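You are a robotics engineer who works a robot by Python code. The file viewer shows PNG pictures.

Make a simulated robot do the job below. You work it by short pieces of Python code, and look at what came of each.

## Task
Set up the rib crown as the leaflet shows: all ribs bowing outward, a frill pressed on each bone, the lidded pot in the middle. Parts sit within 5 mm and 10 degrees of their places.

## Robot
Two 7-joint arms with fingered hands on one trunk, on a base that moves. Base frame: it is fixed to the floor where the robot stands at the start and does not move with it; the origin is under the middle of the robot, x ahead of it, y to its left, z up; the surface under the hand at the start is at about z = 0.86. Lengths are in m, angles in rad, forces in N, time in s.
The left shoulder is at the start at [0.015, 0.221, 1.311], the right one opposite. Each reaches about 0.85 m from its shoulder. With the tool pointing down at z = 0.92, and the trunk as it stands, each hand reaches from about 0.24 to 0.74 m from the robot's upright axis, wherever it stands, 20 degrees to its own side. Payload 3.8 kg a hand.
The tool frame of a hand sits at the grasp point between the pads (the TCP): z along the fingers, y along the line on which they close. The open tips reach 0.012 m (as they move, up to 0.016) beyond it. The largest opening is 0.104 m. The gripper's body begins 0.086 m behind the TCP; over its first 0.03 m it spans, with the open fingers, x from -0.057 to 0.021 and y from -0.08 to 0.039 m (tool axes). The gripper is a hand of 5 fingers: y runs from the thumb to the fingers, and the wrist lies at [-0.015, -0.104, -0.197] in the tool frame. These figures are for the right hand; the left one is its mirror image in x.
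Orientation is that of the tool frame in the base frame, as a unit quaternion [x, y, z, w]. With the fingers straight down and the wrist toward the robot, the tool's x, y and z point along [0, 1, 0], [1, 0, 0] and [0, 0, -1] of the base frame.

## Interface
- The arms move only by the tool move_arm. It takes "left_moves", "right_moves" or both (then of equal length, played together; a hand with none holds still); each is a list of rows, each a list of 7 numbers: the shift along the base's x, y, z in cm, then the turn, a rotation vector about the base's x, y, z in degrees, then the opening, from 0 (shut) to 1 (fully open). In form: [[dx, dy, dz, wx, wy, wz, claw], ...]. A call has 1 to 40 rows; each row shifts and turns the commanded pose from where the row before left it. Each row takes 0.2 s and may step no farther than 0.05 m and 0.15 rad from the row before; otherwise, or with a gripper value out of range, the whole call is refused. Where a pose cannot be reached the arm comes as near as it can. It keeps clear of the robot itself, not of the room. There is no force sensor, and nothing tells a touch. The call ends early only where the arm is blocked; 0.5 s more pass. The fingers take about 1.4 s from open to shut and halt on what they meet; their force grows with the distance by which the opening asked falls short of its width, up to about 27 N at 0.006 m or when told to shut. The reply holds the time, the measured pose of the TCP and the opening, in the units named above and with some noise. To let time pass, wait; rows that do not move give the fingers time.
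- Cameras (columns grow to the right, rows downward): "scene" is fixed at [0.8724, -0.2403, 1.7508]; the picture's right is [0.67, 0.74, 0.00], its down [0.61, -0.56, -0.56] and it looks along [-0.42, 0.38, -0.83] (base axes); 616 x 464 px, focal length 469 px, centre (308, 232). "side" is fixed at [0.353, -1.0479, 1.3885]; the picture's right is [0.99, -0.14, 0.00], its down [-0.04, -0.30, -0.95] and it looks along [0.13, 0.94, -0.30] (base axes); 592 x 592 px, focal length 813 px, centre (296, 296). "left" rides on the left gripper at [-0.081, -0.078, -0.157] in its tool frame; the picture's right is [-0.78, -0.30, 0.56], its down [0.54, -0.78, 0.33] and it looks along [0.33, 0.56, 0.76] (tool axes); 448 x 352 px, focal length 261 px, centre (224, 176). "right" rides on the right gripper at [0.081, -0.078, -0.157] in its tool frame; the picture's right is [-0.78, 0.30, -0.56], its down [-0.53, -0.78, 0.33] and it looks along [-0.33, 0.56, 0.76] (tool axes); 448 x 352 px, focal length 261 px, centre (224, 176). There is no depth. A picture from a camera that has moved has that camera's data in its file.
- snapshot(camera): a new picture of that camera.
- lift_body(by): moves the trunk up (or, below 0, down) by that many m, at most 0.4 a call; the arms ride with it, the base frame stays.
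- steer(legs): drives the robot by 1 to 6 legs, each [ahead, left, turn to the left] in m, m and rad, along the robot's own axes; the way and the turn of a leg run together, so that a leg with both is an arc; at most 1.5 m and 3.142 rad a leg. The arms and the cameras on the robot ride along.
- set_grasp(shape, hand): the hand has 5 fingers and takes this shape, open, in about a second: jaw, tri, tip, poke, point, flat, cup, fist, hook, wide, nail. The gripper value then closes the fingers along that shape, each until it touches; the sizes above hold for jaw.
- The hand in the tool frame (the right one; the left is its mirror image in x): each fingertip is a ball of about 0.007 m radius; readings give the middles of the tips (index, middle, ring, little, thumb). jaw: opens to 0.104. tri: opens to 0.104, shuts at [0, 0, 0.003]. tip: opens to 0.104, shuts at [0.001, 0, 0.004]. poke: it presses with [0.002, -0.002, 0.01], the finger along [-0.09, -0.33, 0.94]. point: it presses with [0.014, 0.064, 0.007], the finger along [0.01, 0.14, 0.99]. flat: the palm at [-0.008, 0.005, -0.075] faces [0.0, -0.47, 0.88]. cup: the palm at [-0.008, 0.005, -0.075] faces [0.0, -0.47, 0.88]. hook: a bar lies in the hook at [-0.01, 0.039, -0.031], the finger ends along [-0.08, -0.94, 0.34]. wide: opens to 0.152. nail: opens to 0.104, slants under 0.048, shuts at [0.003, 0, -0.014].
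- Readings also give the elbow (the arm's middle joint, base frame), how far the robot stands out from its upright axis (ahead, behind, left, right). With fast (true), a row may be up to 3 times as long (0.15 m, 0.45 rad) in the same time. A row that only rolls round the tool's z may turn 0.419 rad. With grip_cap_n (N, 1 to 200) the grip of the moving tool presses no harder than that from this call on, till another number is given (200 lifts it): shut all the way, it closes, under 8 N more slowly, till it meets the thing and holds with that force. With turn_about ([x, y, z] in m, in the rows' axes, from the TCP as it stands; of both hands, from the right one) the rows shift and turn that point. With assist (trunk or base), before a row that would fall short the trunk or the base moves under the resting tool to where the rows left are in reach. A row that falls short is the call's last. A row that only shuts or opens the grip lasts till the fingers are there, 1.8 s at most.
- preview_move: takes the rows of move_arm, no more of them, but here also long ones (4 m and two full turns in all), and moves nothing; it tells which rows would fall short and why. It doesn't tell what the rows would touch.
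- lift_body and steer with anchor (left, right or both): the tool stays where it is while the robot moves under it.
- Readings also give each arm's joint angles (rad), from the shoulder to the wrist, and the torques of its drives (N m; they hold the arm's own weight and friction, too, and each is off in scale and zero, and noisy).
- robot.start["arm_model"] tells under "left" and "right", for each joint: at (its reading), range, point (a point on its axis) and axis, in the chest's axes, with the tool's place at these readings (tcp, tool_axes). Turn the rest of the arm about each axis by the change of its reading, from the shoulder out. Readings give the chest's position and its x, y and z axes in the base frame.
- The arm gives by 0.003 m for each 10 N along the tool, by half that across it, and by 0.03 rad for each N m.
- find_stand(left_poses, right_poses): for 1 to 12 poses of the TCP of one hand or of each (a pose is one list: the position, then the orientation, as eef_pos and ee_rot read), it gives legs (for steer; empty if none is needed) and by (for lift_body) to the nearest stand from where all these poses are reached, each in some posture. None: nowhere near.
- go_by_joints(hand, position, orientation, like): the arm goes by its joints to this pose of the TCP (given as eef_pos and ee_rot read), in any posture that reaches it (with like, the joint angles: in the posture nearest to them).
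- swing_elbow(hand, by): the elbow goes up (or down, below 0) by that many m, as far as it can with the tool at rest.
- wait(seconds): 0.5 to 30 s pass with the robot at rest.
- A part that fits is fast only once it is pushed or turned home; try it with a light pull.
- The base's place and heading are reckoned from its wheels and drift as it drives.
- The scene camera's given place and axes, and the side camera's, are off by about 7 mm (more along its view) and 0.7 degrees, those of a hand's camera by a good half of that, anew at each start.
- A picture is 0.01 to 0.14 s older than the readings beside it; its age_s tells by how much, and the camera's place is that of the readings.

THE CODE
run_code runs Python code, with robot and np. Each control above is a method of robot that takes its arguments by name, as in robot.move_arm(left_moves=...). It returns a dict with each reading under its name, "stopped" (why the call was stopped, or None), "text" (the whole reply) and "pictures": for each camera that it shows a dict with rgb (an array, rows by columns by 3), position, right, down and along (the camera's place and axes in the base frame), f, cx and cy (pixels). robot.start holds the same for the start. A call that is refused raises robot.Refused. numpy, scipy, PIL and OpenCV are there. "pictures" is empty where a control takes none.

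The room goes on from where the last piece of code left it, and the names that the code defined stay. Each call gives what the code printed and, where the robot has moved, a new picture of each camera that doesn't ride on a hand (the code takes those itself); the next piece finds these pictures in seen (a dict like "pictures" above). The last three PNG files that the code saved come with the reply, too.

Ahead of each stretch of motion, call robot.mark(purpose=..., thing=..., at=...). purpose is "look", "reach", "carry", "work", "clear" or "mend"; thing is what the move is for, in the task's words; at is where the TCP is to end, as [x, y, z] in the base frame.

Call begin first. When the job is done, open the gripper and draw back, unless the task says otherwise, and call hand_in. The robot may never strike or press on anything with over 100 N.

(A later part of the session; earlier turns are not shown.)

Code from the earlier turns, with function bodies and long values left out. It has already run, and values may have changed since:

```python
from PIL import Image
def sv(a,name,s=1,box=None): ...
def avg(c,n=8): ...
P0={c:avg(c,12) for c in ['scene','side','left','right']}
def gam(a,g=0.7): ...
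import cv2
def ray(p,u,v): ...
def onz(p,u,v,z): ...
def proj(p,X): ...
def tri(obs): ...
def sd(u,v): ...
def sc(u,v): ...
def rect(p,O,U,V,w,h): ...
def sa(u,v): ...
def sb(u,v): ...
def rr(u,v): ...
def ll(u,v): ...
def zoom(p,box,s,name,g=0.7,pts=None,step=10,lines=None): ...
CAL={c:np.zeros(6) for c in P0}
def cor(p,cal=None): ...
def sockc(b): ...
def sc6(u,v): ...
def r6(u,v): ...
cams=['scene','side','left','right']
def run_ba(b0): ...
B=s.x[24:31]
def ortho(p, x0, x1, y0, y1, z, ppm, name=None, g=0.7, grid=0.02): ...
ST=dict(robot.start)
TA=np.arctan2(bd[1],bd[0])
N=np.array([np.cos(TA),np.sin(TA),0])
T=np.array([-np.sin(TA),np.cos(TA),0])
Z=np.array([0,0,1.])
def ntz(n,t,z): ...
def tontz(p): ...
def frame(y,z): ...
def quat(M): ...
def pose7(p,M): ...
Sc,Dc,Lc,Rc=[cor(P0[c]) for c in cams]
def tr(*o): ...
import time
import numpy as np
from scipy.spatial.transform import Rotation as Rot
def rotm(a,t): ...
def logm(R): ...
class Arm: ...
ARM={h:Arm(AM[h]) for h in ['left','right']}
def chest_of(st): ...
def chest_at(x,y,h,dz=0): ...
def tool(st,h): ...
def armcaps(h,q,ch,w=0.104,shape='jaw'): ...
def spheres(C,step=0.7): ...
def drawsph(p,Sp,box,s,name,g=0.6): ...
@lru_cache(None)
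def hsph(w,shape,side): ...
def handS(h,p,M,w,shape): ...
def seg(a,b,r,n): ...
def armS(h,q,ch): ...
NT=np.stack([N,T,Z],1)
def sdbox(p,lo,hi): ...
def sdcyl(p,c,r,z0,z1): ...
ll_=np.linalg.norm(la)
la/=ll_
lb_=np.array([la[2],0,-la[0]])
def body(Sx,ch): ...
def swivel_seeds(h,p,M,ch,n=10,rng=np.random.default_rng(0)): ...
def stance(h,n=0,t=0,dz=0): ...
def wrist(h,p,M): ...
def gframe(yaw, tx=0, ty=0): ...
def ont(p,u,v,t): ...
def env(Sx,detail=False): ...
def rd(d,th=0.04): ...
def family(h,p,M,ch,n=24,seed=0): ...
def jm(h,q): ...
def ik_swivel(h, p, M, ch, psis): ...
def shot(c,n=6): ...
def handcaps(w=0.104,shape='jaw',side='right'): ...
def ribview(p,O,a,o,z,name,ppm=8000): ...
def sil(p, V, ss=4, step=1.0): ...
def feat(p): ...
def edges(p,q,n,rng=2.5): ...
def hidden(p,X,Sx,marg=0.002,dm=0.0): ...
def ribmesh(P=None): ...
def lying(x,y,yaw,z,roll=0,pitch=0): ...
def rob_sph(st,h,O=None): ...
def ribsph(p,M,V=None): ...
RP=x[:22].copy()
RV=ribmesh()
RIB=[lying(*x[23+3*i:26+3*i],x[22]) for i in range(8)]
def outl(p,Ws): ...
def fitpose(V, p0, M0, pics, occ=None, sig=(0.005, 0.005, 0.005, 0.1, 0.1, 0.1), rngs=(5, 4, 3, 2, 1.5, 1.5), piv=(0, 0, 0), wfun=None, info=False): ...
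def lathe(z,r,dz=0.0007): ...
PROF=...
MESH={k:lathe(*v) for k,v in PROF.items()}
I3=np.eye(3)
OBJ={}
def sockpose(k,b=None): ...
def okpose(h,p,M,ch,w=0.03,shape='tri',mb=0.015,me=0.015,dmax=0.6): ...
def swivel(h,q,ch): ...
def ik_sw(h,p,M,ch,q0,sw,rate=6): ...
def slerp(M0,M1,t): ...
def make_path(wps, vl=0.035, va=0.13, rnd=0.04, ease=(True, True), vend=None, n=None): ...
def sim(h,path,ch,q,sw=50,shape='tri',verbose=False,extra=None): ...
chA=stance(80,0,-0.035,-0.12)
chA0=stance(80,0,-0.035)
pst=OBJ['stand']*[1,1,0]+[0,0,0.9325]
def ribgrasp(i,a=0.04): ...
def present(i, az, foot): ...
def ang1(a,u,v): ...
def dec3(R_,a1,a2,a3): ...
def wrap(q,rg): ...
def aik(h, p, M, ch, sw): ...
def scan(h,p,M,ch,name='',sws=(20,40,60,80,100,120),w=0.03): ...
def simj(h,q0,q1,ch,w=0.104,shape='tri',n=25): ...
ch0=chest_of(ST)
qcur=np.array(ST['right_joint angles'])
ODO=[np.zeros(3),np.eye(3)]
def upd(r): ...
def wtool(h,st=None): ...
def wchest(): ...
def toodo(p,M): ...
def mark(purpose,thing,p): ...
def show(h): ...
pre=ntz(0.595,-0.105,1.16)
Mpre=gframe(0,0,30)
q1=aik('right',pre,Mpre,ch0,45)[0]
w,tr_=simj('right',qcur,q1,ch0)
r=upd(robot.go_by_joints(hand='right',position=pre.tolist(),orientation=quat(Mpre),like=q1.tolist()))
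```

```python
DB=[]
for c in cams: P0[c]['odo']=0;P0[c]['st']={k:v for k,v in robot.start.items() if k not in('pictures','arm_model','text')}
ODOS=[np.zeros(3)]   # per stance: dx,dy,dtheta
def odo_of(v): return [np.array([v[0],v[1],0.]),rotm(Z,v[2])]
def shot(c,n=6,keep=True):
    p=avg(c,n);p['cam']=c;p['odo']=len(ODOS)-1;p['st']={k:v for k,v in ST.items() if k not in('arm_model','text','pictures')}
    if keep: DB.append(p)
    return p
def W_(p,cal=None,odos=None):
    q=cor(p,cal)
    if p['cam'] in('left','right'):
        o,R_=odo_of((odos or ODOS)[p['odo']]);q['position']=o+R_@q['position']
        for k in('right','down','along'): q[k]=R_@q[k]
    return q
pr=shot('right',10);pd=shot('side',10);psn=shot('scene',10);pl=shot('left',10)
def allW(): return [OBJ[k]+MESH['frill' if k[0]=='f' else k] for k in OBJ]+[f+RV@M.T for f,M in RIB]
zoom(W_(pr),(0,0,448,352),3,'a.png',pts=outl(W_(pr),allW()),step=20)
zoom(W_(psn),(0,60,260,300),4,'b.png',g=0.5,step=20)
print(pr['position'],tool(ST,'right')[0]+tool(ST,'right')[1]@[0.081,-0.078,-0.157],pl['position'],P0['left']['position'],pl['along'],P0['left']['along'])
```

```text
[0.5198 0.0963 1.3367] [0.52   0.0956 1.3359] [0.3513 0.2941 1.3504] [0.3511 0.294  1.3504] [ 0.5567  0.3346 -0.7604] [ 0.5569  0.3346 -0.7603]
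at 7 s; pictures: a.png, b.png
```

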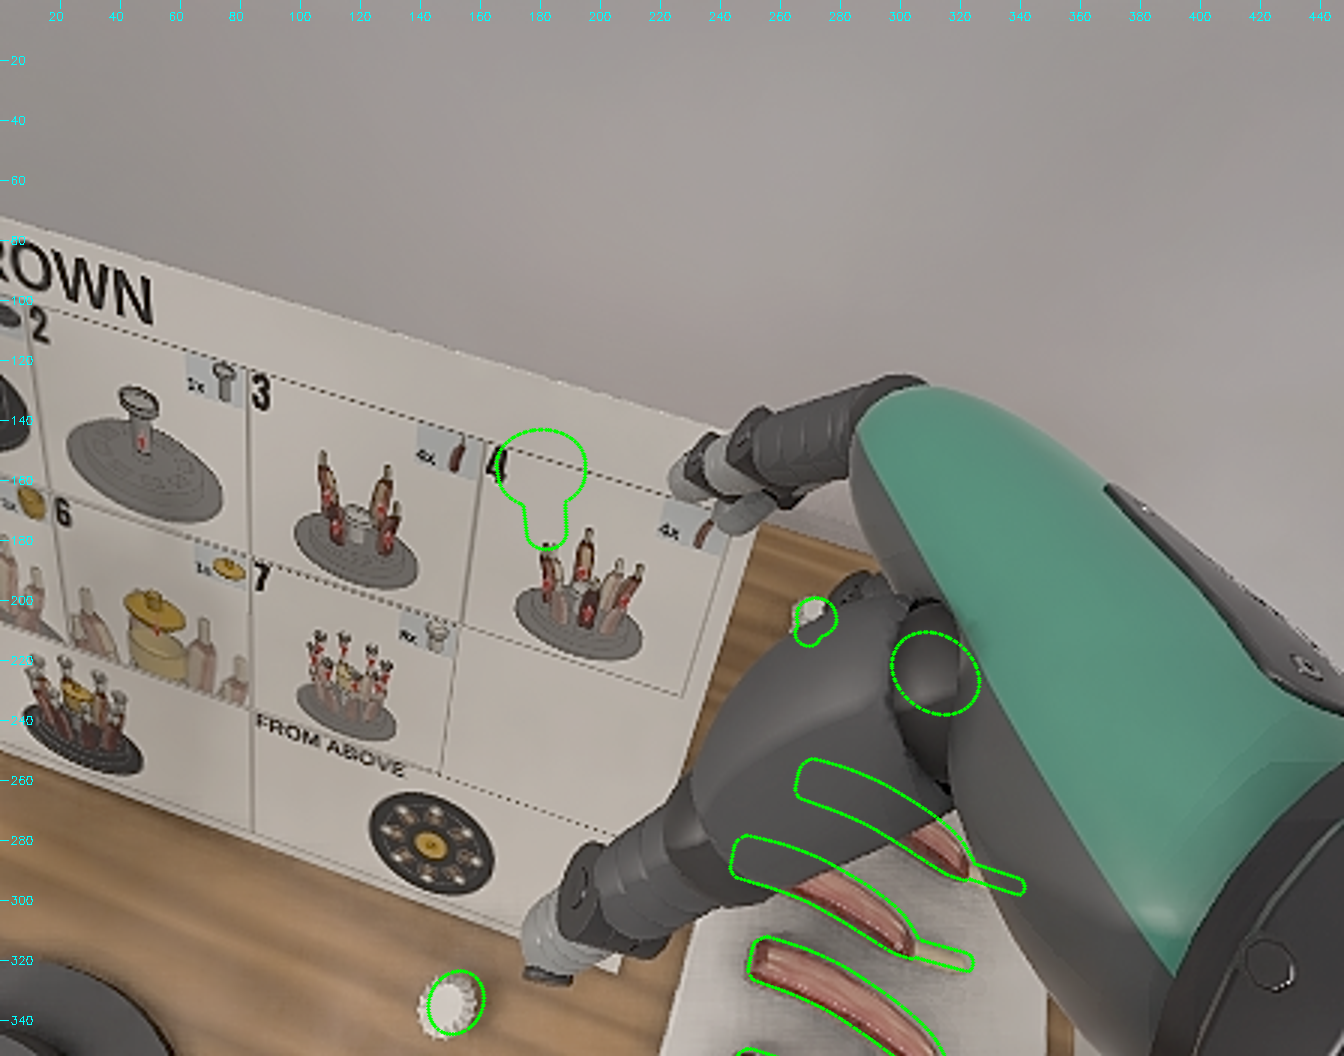

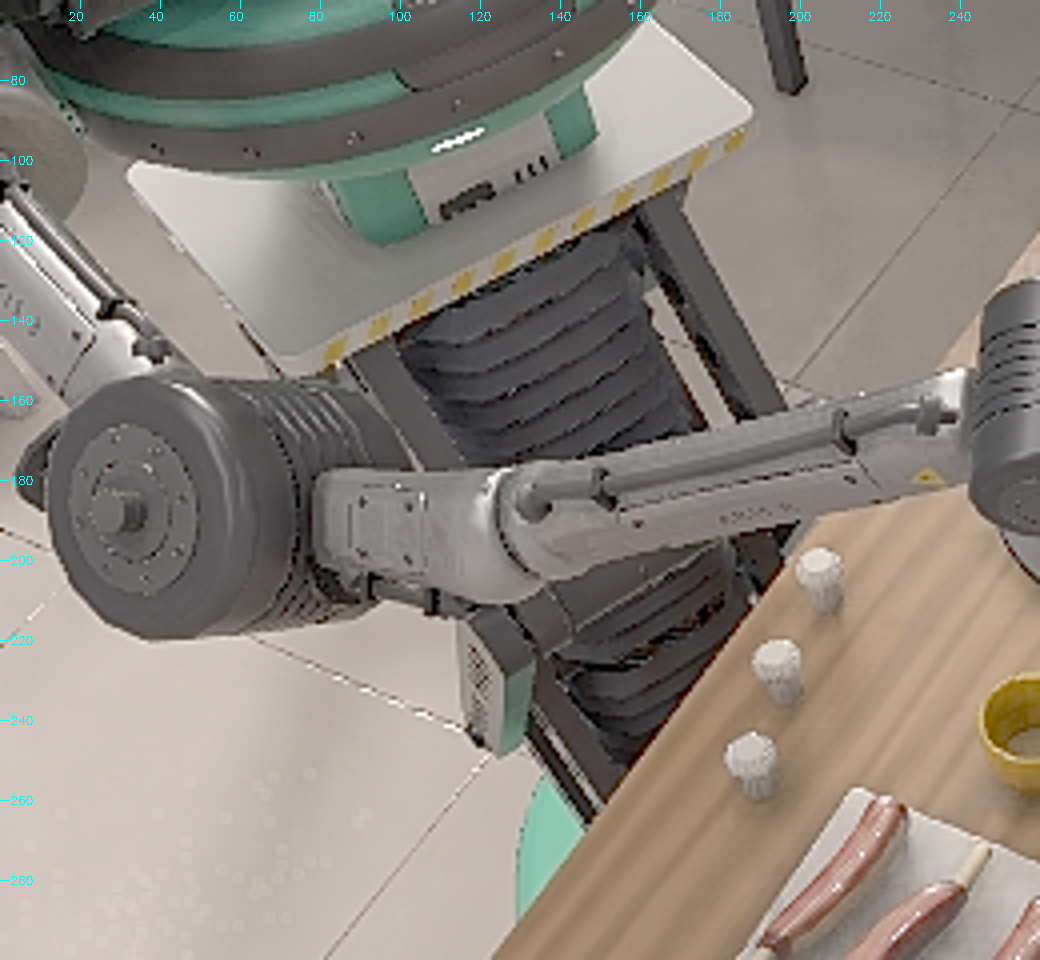

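```python
def leg(a,b):
    th=b[2]-a[2];d=rotm(Z,-a[2])[:2,:2]@(np.array(b[:2])-a[:2])
    V=np.eye(2) if abs(th)<1e-6 else np.array([[np.sin(th),-(1-np.cos(th))],[1-np.cos(th),np.sin(th)]])/th
    return [*map(float,np.linalg.solve(V,d)),float(th)]
def along_leg(a,l,t):
    th=l[2]*t;V=np.eye(2) if abs(th)<1e-6 else np.array([[np.sin(th),-(1-np.cos(th))],[1-np.cos(th),np.sin(th)]])/th
    return np.r_[np.array(a[:2])+rotm(Z,a[2])[:2,:2]@V@np.array(l[:2])*t,a[2]+th]
def bpose(h,n,t): return np.r_[ntz(n,t,0)[:2],TA+np.radians(h)]
def knee(b): return max((np.r_[b[:2],0]+rotm(Z,b[2])@[0.106,s*0.12,0])@N+0.025*abs(np.cos(b[2]-TA)) for s in(-1,1))
a=np.array(ST['robot x, y, heading']);w1=bpose(35,-0.04,-0.025);w2=bpose(78,0,-0.03)
legs=[leg(a,w1),leg(w1,w2)];print(legs)
print([round(knee(along_leg(a,legs[0],t)),3) for t in np.linspace(0,1,8)],[round(knee(along_leg(w1,legs[1],t)),3) for t in np.linspace(0,1,8)])
mark('reach','stand',pre)
r=upd(robot.steer(legs=legs,anchor='right'));print(r['text']);ODOS.append(np.zeros(3));show('right');print(w2)
```

```text
[[-0.04547103677007705, -0.021653373777370147, 1.0071643016505354], [0.01833532872002463, -0.03697680906757277, 0.7504915783575616]]
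[np.float64(0.168), np.float64(0.151), np.float64(0.13), np.float64(0.116), np.float64(0.125), np.float64(0.131), np.float64(0.135), np.float64(0.136)] [np.float64(0.136), np.float64(0.143), np.float64(0.148), np.float64(0.151), np.float64(0.152), np.float64(0.152), np.float64(0.149), np.float64(0.145)]
t: 13.8
left_eef_pos: [0.0013, 0.5415, 1.1927]
left_ee_rot: [0.374, 0.928, 0.0, 0.0]
left_grip_width: 0.1023
left_shape: tri
left_fingertips: [[-0.0077, 0.0587, 0.0028], [0.0083, 0.0592, 0.004], [0.0253, -0.0076, -0.0552], [0.0366, -0.0077, -0.0615], [0.0005, -0.0599, 0.0024]]
left_joint angles: [0.276, 1.136, 0.213, 2.093, 1.122, -1.6, 0.384]
left_joint torques: [8.91, 10.12, 6.59, 1.33, -0.32, 0.76, -0.08]
left_elbow: [-0.3266, 0.3646, 1.2033]
right_eef_pos: [0.5912, 0.1252, 1.1603]
right_ee_rot: [0.54, 0.8, 0.146, -0.215]
right_grip_width: 0.1021
right_shape: tri
right_fingertips: [[0.0082, 0.0579, 0.0029], [-0.0093, 0.0598, 0.0034], [-0.0246, -0.0066, -0.0554], [-0.036, -0.0084, -0.0611], [0.0005, -0.0595, 0.0023]]
right_joint angles: [0.515, 1.15, -0.241, 1.847, 1.107, -1.147, 0.983]
right_joint torques: [10.16, 14.13, 5.24, 1.86, -0.05, 0.77, -0.02]
right_elbow: [0.3975, -0.291, 1.2104]
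trunk travel left (down, up): [-0.38, 0.076]
robot x, y, heading: [-0.0261, -0.0301, 0.806]
stands out: [0.607, 0.374, 0.564, 0.559]
chest position: [-0.0418, -0.0474, 1.3104]
chest axes: [[0.6926, 0.7212, -0.0166], [-0.7213, 0.6927, 0.0001], [0.0116, 0.0119, 0.9999]]
cut short: leg 1
right t 13.8 ntz [ 0.5935 -0.1139  1.1603] w 0.1021 q [ 0.52  1.15 -0.24  1.85  1.11 -1.15  0.98] sw 63 chest z 1.3104
[ 0.0116 -0.0277  1.7597]
at 14 s; pictures: scene, side
```

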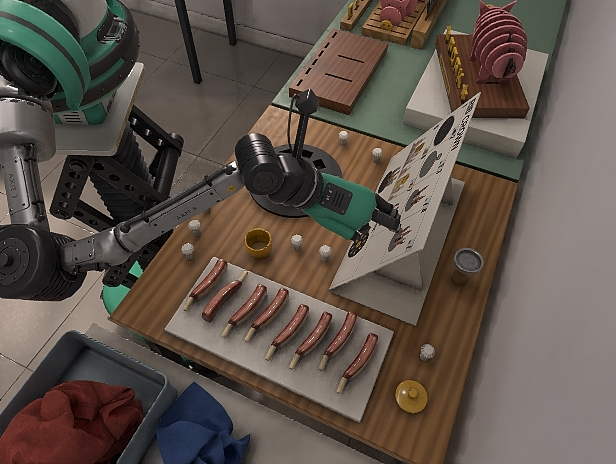

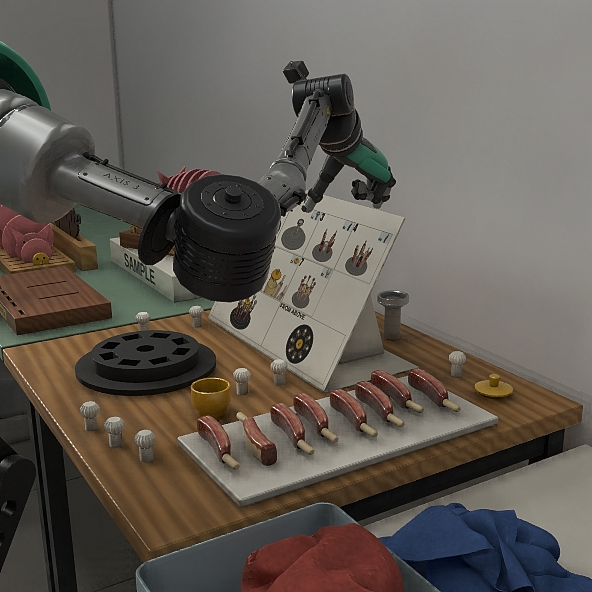

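```python
print({k:v for k,v in r.items() if k in('stopped','cut short')},list(r.keys()))
print(along_leg(a,legs[0],0.804/legs[0][2]))
pr=shot('right',10);pd=shot('side',10);psn=shot('scene',10);pl=shot('left',10)
zoom(W_(pr),(0,0,448,352),2,'a.png',pts=outl(W_(pr),allW()),step=20)
zoom(W_(psn),(0,60,260,400),4,'b.png',g=0.5,step=20)
zoom(W_(pl),(0,0,448,352),2,'c.png',step=20)
```

```text
{'stopped': None, 'cut short': 'leg 1'} ['stopped', 'text', 't', 'left_eef_pos', 'left_ee_rot', 'left_grip_width', 'left_shape', 'left_fingertips', 'left_joint angles', 'left_joint torques', 'left_elbow', 'right_eef_pos', 'right_ee_rot', 'right_grip_width', 'right_shape', 'right_fingertips', 'right_joint angles', 'right_joint torques', 'right_elbow', 'trunk travel left (down, up)', 'robot x, y, heading', 'stands out', 'chest position', 'chest axes', 'cut short', 'pictures']
[-0.025  -0.0287  0.806 ]
at 14 s; pictures: a.png, b.png, c.png
```

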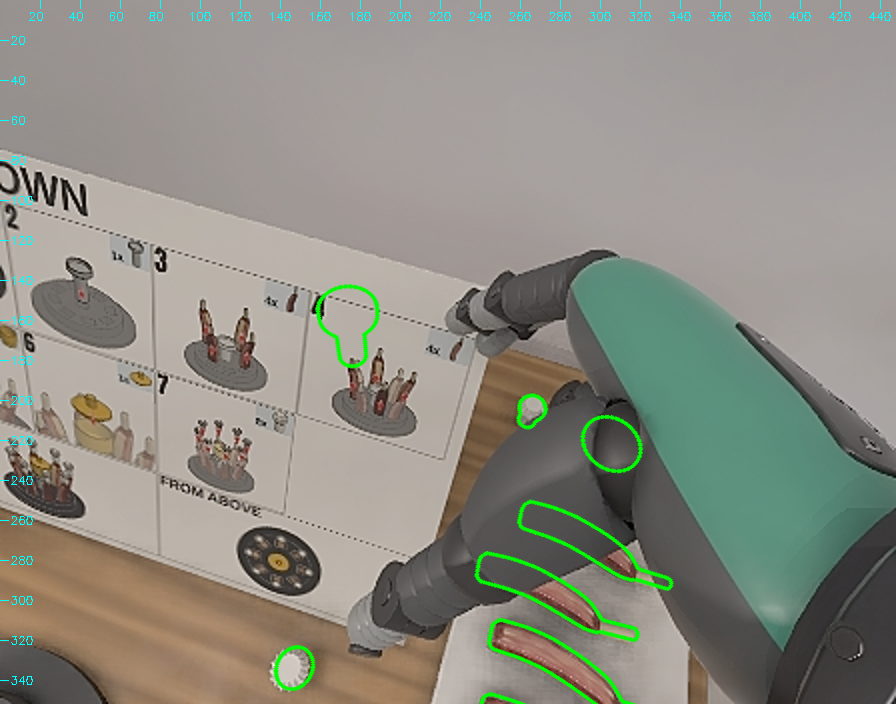

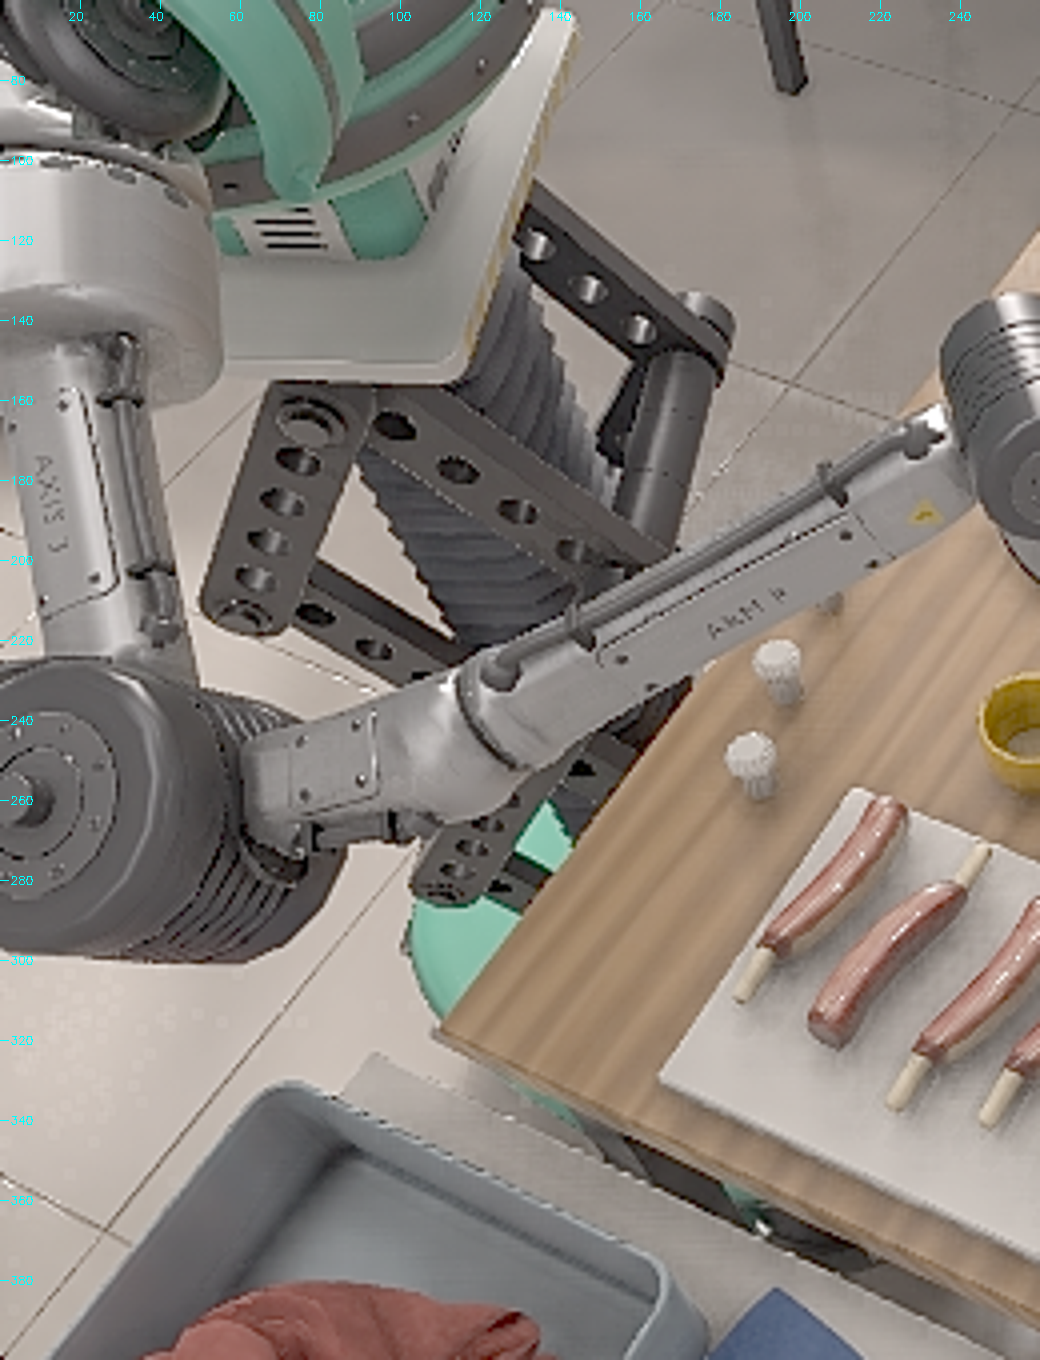

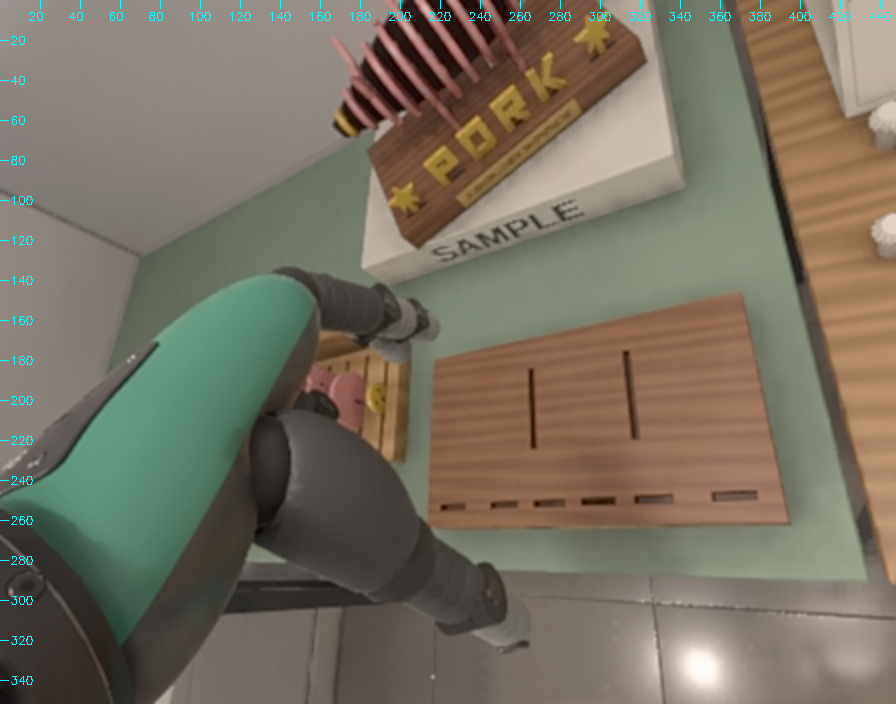

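```python
def ortho2(p,n0,n1,t0,t1,z,ppm,g=0.5,grid=0.1):
    im=gam(rect(p,ntz(n1,t1,z),T*(t0-t1),N*(n0-n1),int((t1-t0)*ppm),int((n1-n0)*ppm)),g).copy()
    for n in np.arange(np.ceil(n0/grid)*grid,n1,grid):
        cv2.putText(im,'n%.2f'%n,(2,int((n1-n)*ppm)+4),0,0.4,(0,255,255),1)
        for t in np.arange(np.ceil(t0/grid)*grid,t1,grid): cv2.circle(im,(int((t1-t)*ppm),int((n1-n)*ppm)),1,(0,255,255),-1)
    for t in np.arange(np.ceil(t0/grid)*grid,t1,grid): cv2.putText(im,'t%.2f'%t,(int((t1-t)*ppm)-14,12),0,0.4,(0,255,255),1)
    return im
ims=[]
for p,b in [(W_(DB[2]),a),(W_(psn),np.array(ST['robot x, y, heading']))]:
    im=ortho2(p,-0.5,0.5,-0.6,0.2,0.2,900);c=tontz(np.r_[b[:2],0]);cv2.circle(im,(int((0.2-c[1])*900),int((0.5-c[0])*900)),int(0.316*900),(255,255,0),1);ims.append(im)
Image.fromarray(np.hstack(ims)).save('a.png')
Image.fromarray(np.hstack([zoom(DB[2],(80,270,240,420),4.5,None,0.5,step=20),zoom(psn,(80,270,240,420),4.5,None,0.5,step=20)])).save('b.png')
d=np.abs(DB[1]['rgb'].astype(int)-pd['rgb']).mean(-1);d2=np.abs(DB[2]['rgb'].astype(int)-psn['rgb']).mean(-1)
Image.fromarray(np.hstack([np.clip(d*5,0,255)[128:],np.clip(d2*5,0,255)]).astype(np.uint8)).save('c.png')
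for t in (0.3,0.33): print('left leg',ont(Dc,45,440,t),ont(Dc,62,445,t),ont(Dc,52,560,t),ont(Dc,73,560,t))
```

```text
left leg [0.214  0.3    0.6848] [0.2437 0.3    0.6661] [0.2017 0.3    0.4295] [0.2414 0.3    0.4147]
left leg [0.2202 0.33   0.6697] [0.2506 0.33   0.6507] [0.2077 0.33   0.409 ] [0.2482 0.33   0.3938]
at 14 s; pictures: a.png, b.png, c.png
```

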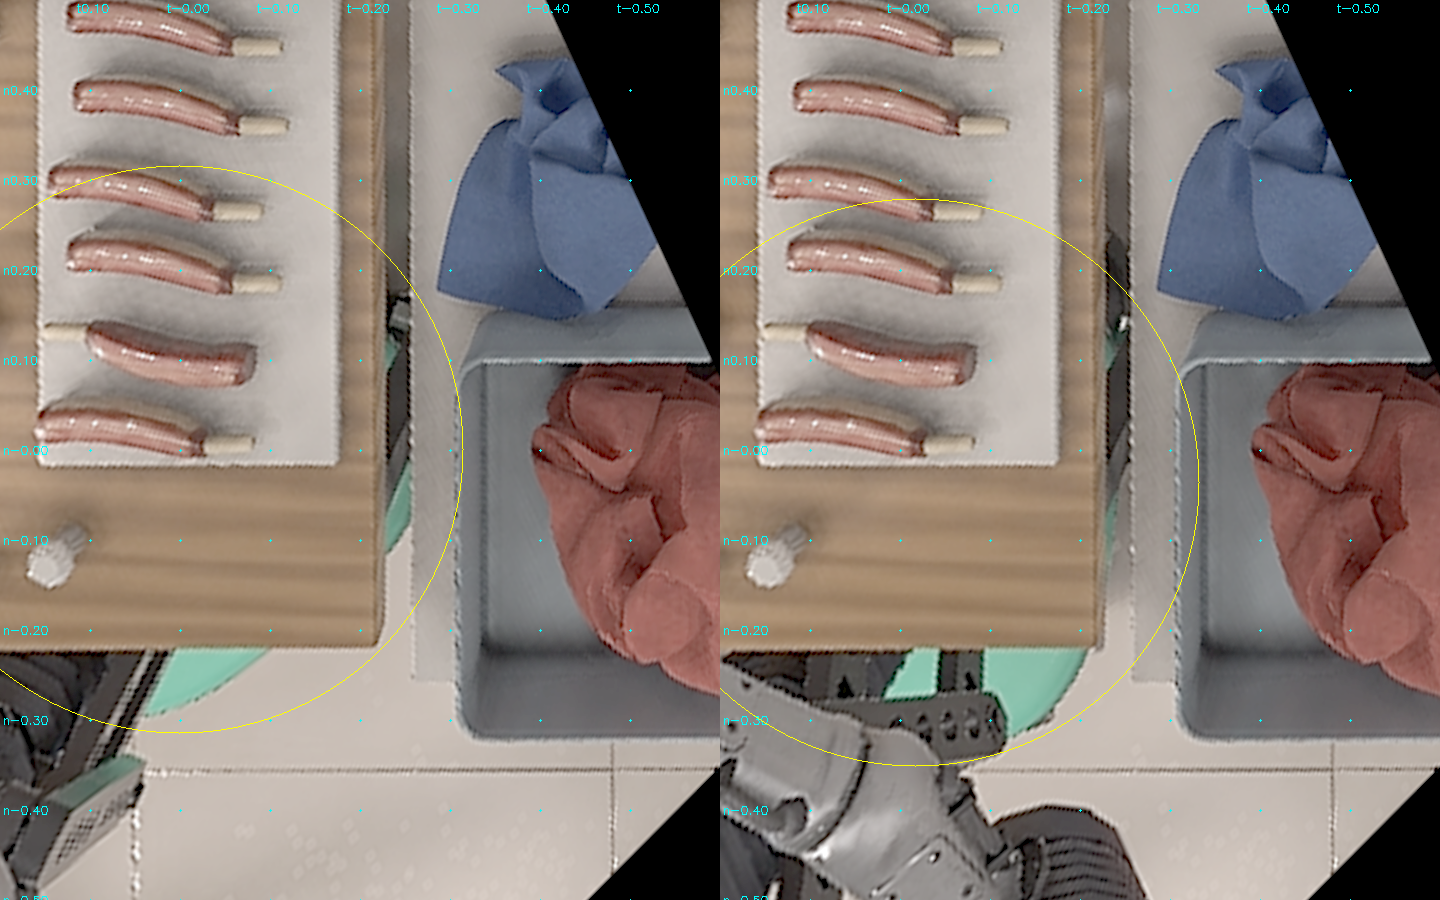

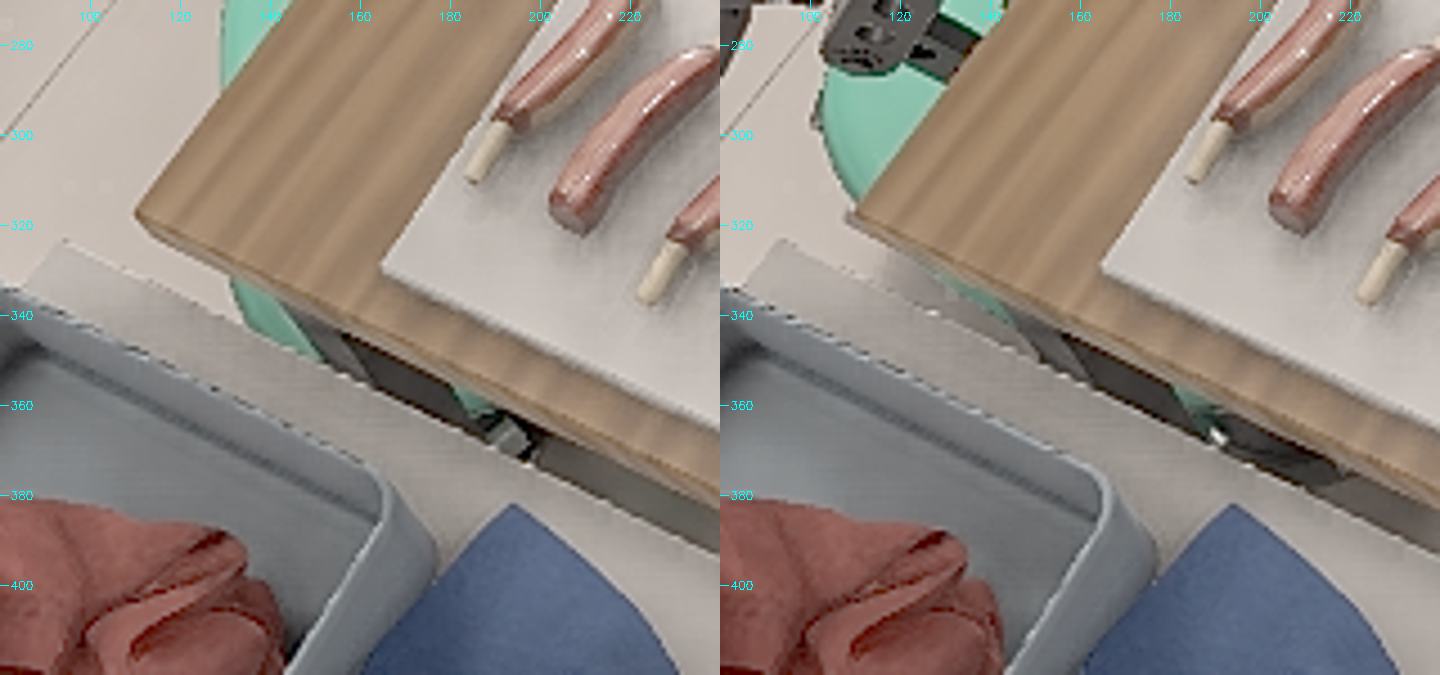

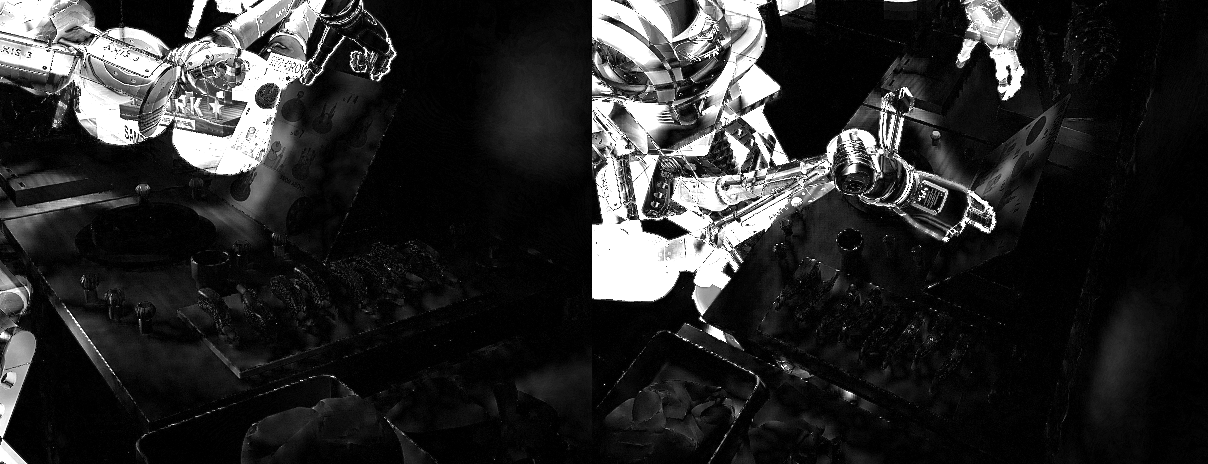

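```python
PAR={};PRI={}
def addp(k,v,sig,mean=None):
    PAR[k]=np.array(v,float);PRI[k]=(np.array(v if mean is None else mean,float),np.broadcast_to(np.array(sig,float),PAR[k].shape).copy())
for c in cams:
    s_=1 if c in('scene','side') else .6
    addp(('cal',c),CAL[c],s_*np.r_[.005,.005,.008,[np.radians(.5)]*3],np.zeros(6))
addp(('odo',0),np.zeros(3),1e-6);addp(('odo',1),np.zeros(3),[.005,.005,.02])
addp('zt',[0.858],0.005);addp('zr',[0.8827],0.005);addp('ribshape',RP,0.001)
for i,(f,M) in enumerate(RIB): addp(('rib',i,0),[f[0],f[1],np.arctan2(M[1,2],M[0,2])],[.005,.005,.05])
for k in OBJ: addp((k,0),OBJ[k][:2],.005)
PROF['frill']=([0,0.019,0.0192,0.024,0.029,0.034,0.038],[0.009,0.009,0.0095,0.0125,0.0135,0.0115,0.007])
PROF['pot']=([0,0.008,0.016,0.026,0.042,0.044],[0.022,0.023,0.027,0.029,0.029,0.028])
NSEG={k:[max(2,int(np.hypot(z[i+1]-z[i],r[i+1]-r[i])/0.0007)) for i in range(len(z)-1)] for k,(z,r) in PROF.items()}
for k,(z,r) in PROF.items(): addp(('shape',k),np.r_[z[1:],r],0.0012)
THL=np.linspace(0,2*np.pi,120,endpoint=False)
def lathe2(k,v):
    ns=NSEG[k];m=len(ns);z=np.r_[0,v[:m]];r=v[m:];s=np.r_[np.concatenate([i+np.arange(n)/n for i,n in enumerate(ns)]),m]
    zz=np.interp(s,np.arange(m+1),z);rr_=np.interp(s,np.arange(m+1),r)
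    return np.stack([rr_[:,None]*np.cos(THL),rr_[:,None]*np.sin(THL),zz[:,None]+0*THL],-1)
addp(('plate',0),[B[0],B[1],B[4]],[.005,.005,.03])
addp('plateshape',[B[2],B[3],B[5],B[6],0.0155,0.085,0.11,0.866],[.005,.001,.001,.001,.002,.003,.003,.005])
addp('board',[0.2965,0.7146,-0.3388,-0.1503,0.866,0.0],[.005]*5+[.01])
addp('leaf',[0.557,0.0925,0.8598,np.arctan2(la[0],la[2]),0.0,0.42,0.301],[.005,.005,.005,.02,.02,.003,.003])
def circ(c,r,z,n=200,a0=0): 
    a=a0+np.linspace(0,2*np.pi,n,endpoint=False);return np.c_[c[0]+r*np.cos(a),c[1]+r*np.sin(a),np.full(n,z)],np.c_[-np.sin(a),np.cos(a),0*a]
def polyl(C,n,m=0.1):
    t=np.linspace(m,1-m,n)[:,None];return np.vstack([C[i]+(C[(i+1)%4]-C[i])*t for i in range(4)]),np.repeat(np.roll(C,-1,0)-C,n,0)
def platecurves(pp,sh):
    b=np.array([pp[0],pp[1],sh[0],sh[1],pp[2],sh[2],sh[3]]);L_=[polyl(c,9,0.15) for c in sockc(b).reshape(8,4,3)]+[circ(pp,sh[4],sh[0],48),circ(pp,sh[5],sh[0]),circ(pp,sh[6],sh[7])]
    return np.vstack([l[0] for l in L_]),np.vstack([l[1] for l in L_])
def boardcurves(v):
    Rz=rotm(Z,v[5]);c=ntz(0.5,-0.25,0);return polyl(np.array([c+Rz@(ntz(n,t,v[4])-c) for n,t in[(v[0],v[2]),(v[1],v[2]),(v[1],v[3]),(v[0],v[3])]]),50,0.04)
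def leafcurves(v):
    Rz=rotm(Z,v[4]);c=ntz(v[0],v[1],v[2]);up=Rz@(N*np.sin(v[3])+Z*np.cos(v[3]))*v[6];sd_=Rz@T*v[5]/2
    return polyl(np.array([c-sd_,c+sd_,c+sd_+up,c-sd_+up]),50,0.04)
_mc={}
def cmesh(k,v):
    key=(k,v.tobytes())
    if key not in _mc:
        if len(_mc)>150: _mc.clear()
        _mc[key]=ribmesh(v) if k=='rib' else lathe2(k,v)
    return _mc[key]
def kind(k): return 'rib' if k[0]=='rib' else 'frill' if k[0][0]=='f' else k[0]
def shkey(k): return 'ribshape' if k[0]=='rib' else ('shape',kind(k))
def objdef(k):
    # keys, function -> (mesh, origin, axes)
    if k[-1]>0: return [k,shkey(k)],lambda v,s:(cmesh(kind(k),s),v[:3],Rot.from_rotvec(v[3:]).as_matrix()@BASEM[k])
    if k[0]=='rib': return [k,'zr','ribshape'],lambda v,z,s:(cmesh('rib',s),*lying(*v,z[0]))
    return [k,'zt',shkey(k)],lambda v,z,s:(cmesh(kind(k),s),np.r_[v,z],I3)
BASEM={}
def objnow(k): ks,f=objdef(k);return f(*[PAR[j] for j in ks])
def objsph(k):
    V,p,M=objnow(k);V=V[::5];c=V.mean(1);return np.c_[p+c@M.T,np.linalg.norm(V-c[:,None],axis=-1).mean(1)]
VIS=[('rib',i,0) for i in range(8)]+[(k,0) for k in OBJ];PLATE=[('plate',0)]
for p in DB+[P0[c] for c in cams]: p['vis']=list(VIS);p['plate']=PLATE[0]
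if not any(p is P0['scene'] for p in DB): DB=[P0[c] for c in cams]+DB
def shot(c,n=6,keep=True):
    p=avg(c,n);p['cam']=c;p['odo']=len(ODOS)-1;p['st']={k:v for k,v in ST.items() if k not in('arm_model','text','pictures')};p['vis']=list(VIS);p['plate']=PLATE[0];p['held']=dict(HELD)
    feat(p)
    if keep: DB.append(p)
    return p
HELD={}
def picocc(p):
    O=odo_of(ODOS[p['odo']]);o=[rob_sph(p['st'],h,O) for h in('left','right')]
    for s_ in o: s_[:,3]+=0.002
    for h,(kd,pr_,Mr) in p.get('held',{}).items():
        x,M=tool(p['st'],h);x=O[0]+O[1]@x;M=O[1]@M;V=cmesh(kd,PAR['ribshape' if kd=='rib' else('shape',kd)])[::5];c=V.mean(1)
        o.append(np.c_[x+(pr_+c@Mr.T)@M.T,np.linalg.norm(V-c[:,None],axis=-1).max(1)+0.002])
    return np.vstack(o)
def boxhid(p,X):
    # hidden by the leaflet
    o=tontz(p['position'])-[0.558,0,0.86];d=X@NT-tontz(p['position']);s=-(o@lb_)/(d@lb_);q=o+d*s[:,None]
    return (s>0)&(s<0.985)&(q@la>-0.005)&(q@la<ll_+0.008)&(q[:,1]>-0.126)&(q[:,1]<0.31)
def platehid(p,X):
    c=PAR[p.get('plate',PLATE[0])];sh=PAR['plateshape'];d=X-p['position'];s=(sh[0]+0.0-p['position'][2])/d[:,2];q=p['position']+d*s[:,None]
    return (X[:,2]<sh[0]-0.001)&(np.linalg.norm(q[:,:2]-c[:2],axis=1)<sh[5]+0.003)
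def camf(p):
    if p['cam'] in('left','right'):
        return [('cal',p['cam']),('odo',p['odo'])],lambda c,o:W_(p,{p['cam']:c},{p['odo']:o})
    return [('cal',p['cam'])],lambda c:cor(p,{p['cam']:c})
def inview(q,X,m=3):
    u=proj(q,X);H,Wd=q['rgb'].shape[:2];return ((X-q['position'])@q['along']>0.05)&(u[:,0]>m)&(u[:,0]<Wd-m)&(u[:,1]>m)&(u[:,1]<H-m)
def gather(p,rg,only=None):
    feat(p);ck,cf=camf(p);q=cf(*[PAR[k] for k in ck]);oc=picocc(p);sp={k:objsph(k) for k in p['vis']};out=[];kk=1 if p['cam'] in('scene','side') else 1.5
    for k in p['vis']:
        if only and k not in only: continue
        if not inview(q,sp[k][:,:3]).any(): continue
        ks,f=objdef(k);V,o,M=f(*[PAR[j] for j in ks]);Wd=o+V@M.T;idx,n=sil(q,Wd,step=1.5)
        if len(idx)==0: continue
        X=Wd.reshape(-1,3)[idx];e,w=edges(q,proj(q,X),n,rg*kk);w=w*~hidden(q,X,np.vstack([oc]+[v for j,v in sp.items() if j!=k]),0.003)*~boxhid(q,X)*~platehid(q,X)
        m=w>0
        if m.sum()>5: out.append(dict(p=p,name=k,ck=ck,cf=cf,ks=ks,f=(lambda *a,f=f,idx=idx[m]:(lambda V,o,M:o+V.reshape(-1,3)[idx]@M.T)(*f(*a))),n=n[m],e=e[m],w=w[m]/(0.5*kk)/max(1,np.sqrt(m.sum()/25))))
    for nm,ks,f in[('plate',[p['plate'],'plateshape'],platecurves),('board',['board'],boardcurves),('leaf',['leaf'],leafcurves)]:
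        if only and nm not in only: continue
        X,Tg=f(*[PAR[j] for j in ks]);m=inview(q,X)
        if m.sum()<5: continue
        m&=~hidden(q,X,np.vstack([oc]+list(sp.values())),0.003)
        if nm!='leaf': m&=~boxhid(q,X)&~platehid(q,X)
        if nm=='plate':  # rims only where they are the outline (far side) or the top rim
            rad=X[:,:2]-PAR[ks[0]][:2];far=((X-q['position'])[:,:2]*rad).sum(1)>0;m[-200:]&=far[-200:]
        if nm=='board': m&=((X-q['position'])[:,:2]*np.c_[Tg[:,1],-Tg[:,0]]).sum(1)>0
        idx=np.where(m)[0]
        if len(idx)<5: continue
        u=proj(q,X[idx]);t=proj(q,X[idx]+Tg[idx]*1e-3)-u;t/=np.linalg.norm(t,axis=1)[:,None];n=np.c_[-t[:,1],t[:,0]];e,w=edges(q,u,n,rg*kk);m=w>0
        if m.sum()>5: out.append(dict(p=p,name=nm,ck=ck,cf=cf,ks=ks,f=(lambda *a,f=f,idx=idx[m]:f(*a)[0][idx]),n=n[m],e=e[m],w=w[m]/(0.5*kk)/max(1,np.sqrt(m.sum()/(100 if nm=='plate' else 30)))))
    return out
def resid(o,ca=None,X=None):
    q=o['cf'](*(ca or [PAR[k] for k in o['ck']])) if not isinstance(ca,dict) else ca
    return ((proj(q,o['f'](*[PAR[k] for k in o['ks']]) if X is None else X)-o['e'])*o['n']).sum(1)
def solve(obs,free,cs=0.7,its=3):
    free=[k for k in free];off=np.cumsum([0]+[len(PAR[k]) for k in free]);ix={k:np.arange(off[i],off[i+1]) for i,k in enumerate(free)};n=off[-1]
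    for _ in range(its):
        H=np.zeros((n,n));g=np.zeros(n);cc={}
        for k in free: H[ix[k],ix[k]]+=1/PRI[k][1]**2;g[ix[k]]+=(PAR[k]-PRI[k][0])/PRI[k][1]**2
        for o in obs:
            if id(o['p']) not in cc:
                ca=[PAR[k] for k in o['ck']];cc[id(o['p'])]=(o['cf'](*ca),[(ix[k][j],o['cf'](*[v+(1e-5*(np.arange(len(v))==j) if a==i else 0) for a,v in enumerate(ca)])) for i,k in enumerate(o['ck']) if k in ix for j in range(len(PAR[k]))])
            q,dq=cc[id(o['p'])];oa=[PAR[k] for k in o['ks']];X=o['f'](*oa);r=resid(o,q,X);cols=[];J=[]
            for j,q2 in dq: cols.append(j);J.append((resid(o,q2,X)-r)/1e-5)
            for i,k in enumerate(o['ks']):
                if k in ix:
                    for j in range(len(PAR[k])): cols.append(ix[k][j]);J.append((resid(o,q,o['f'](*[v+(1e-5*(np.arange(len(v))==j) if a==i else 0) for a,v in enumerate(oa)]))-r)/1e-5)
            if not cols: continue
            J=np.array(J).T;kk=1 if o['p']['cam'] in('scene','side') else 1.5;w=o['w']**2/(1+(r/(cs*kk))**2)
            H[np.ix_(cols,cols)]+=J.T@(J*w[:,None]);g[cols]+=J.T@(w*r)
        d=-np.linalg.solve(H,g)
        for k in free: PAR[k]=PAR[k]+d[ix[k]]
    sync();C=np.sqrt(np.diag(np.linalg.inv(H)));return {k:C[ix[k]] for k in free}
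def sync():
    global B,RV
    for c in cams: CAL[c]=PAR[('cal',c)]
    for i in range(len(ODOS)): ODOS[i]=PAR[('odo',i)]
    ODO[:]=odo_of(ODOS[-1]);pp=PAR[PLATE[0]];sh=PAR['plateshape'];B=np.array([pp[0],pp[1],sh[0],sh[1],pp[2],sh[2],sh[3]]);RV=cmesh('rib',PAR['ribshape'])
    for i in range(8): RIB[i]=lying(*PAR[('rib',i,0)],PAR['zr'][0])
    for k in OBJ: OBJ[k]=np.r_[PAR[(k,0)],PAR['zt']]
def ba(pics,free=None,rgs=(3,2,1.5),only=None,verbose=True):
    for rg in rgs:
        obs=[o for p in pics for o in gather(p,rg,only)]
        fr=free or list(dict.fromkeys(k for o in obs for k in o['ck']+o['ks']))
        sg=solve(obs,fr,0.4*rg)
    if verbose:
        for p in pics:
            r=[resid(o) for o in obs if o['p'] is p]
            if r: r=np.concatenate(r);print(p['cam'],p['st']['t'],len(r),'med %.2f'%np.median(np.abs(r)),end=' | ')
        print()
    return obs,sg
def drawobs(p,obs,box=None,s=3,name='a.png',g=0.7):
    q=W_(p);box=box or(0,0,p['rgb'].shape[1],p['rgb'].shape[0]);pts=[o['f'](*[PAR[k] for k in o['ks']]) for o in obs if o['p'] is p]
    return zoom(q,box,s,name,g,pts=np.vstack(pts) if pts else None,step=20)
t0=time.time();use=[p for i,p in enumerate(DB) if not(p['cam'] in('scene','side') and p['st']['t']>10) and not(p['cam']=='left' and 1<p['st']['t']<10)]
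obs,sg=ba(use,rgs=(3,2.5,2,1.5,1.5));print(time.time()-t0)
for k in sg:
    if k[0] in('cal','odo','plate','shape') or isinstance(k,str): print(k,np.round(PAR[k]*1000,1),np.round(sg[k]*1000,1) if k[0]!='shape' and k!='ribshape' else '')
drawobs(use[3],obs,name='a.png');drawobs([p for p in use if p['cam']=='right'][-1],obs,name='b.png');drawobs(use[2],obs,name='c.png')
```

```text
scene 0.0 1545 med 0.15 | side 0.0 2063 med 0.15 | left 0.0 532 med 0.15 | right 0.0 983 med 0.20 | right 6.9 247 med 0.23 | side 6.9 2051 med 0.15 | scene 6.9 1384 med 0.16 | right 13.8 238 med 0.25 | left 13.8 36 med 0.37 | 
20.989590167999268
('cal', 'scene') [ 2.7 -1.  -3.6  5.9 -1.8 -7.5] [1.6 1.2 1.6 1.1 1.3 1.2]
zr [886.3] [0.8]
ribshape [ -0.1   1.5   5.9  12.2  16.3  20.8   6.9  10.    9.7   9.6   8.5   5.6   8.1  13.   14.7  14.8  12.3   8.2  21.4   4.4 130.9 100.9] 
zt [860.2] [0.8]
('shape', 'stand') [66.8 70.  81.7 80.9 14.8 14.7 28.5 29.3 26.6] 
('shape', 'pot') [ 8.4 16.6 25.8 41.8 44.5 22.3 22.1 26.9 28.3 26.8 26.4] 
('shape', 'lid') [ 4.1  7.8  8.9 11.  11.2 25.  28.8 17.9 21.9 29.2 29.3 12.   6.7  7.9  7.2] 
('shape', 'frill') [18.7 19.2 25.3 30.6 33.8 38.3  8.9  9.1  9.3 12.5 13.4 12.2  8.7] 
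('plate', 0) [ 279.4  257.7 -376.3] [0.6 0.6 2.8]
plateshape [895.3  64.1  23.5  31.3  14.7  89.9 117.8 871.2] [0.8 0.2 0.3 0.3 0.4 0.2 0.3 0.9]
board [ 295.8  715.6 -341.2 -151.7  870.1    6.5] [0.7 1.  1.1 0.7 0.8 2. ]
leaf [554.   91.4 863.5 526.2  14.8 421.7 302.3] [0.7 0.7 0.8 1.4 1.4 0.7 0.5]
('cal', 'side') [ 7.1 -4.7 -4.7 -0.2 -1.7  7.9] [1.8 0.9 1.9 0.5 1.3 0.6]
('cal', 'left') [ 0.2 -2.7 -4.1 -5.6  4.3  1.6] [1.3 1.2 0.8 1.8 2.4 1.3]
('odo', 0) [-0.  0.  0.] [0. 0. 0.]
('cal', 'right') [ 2.2  1.1  0.1  5.4  0.5 -5.1] [1.  1.  0.5 1.5 1.5 1.1]
('odo', 1) [-0.7 -2.   4.8] [0.2 0.6 0.9]
at 14 s; pictures: a.png, b.png, c.png
```

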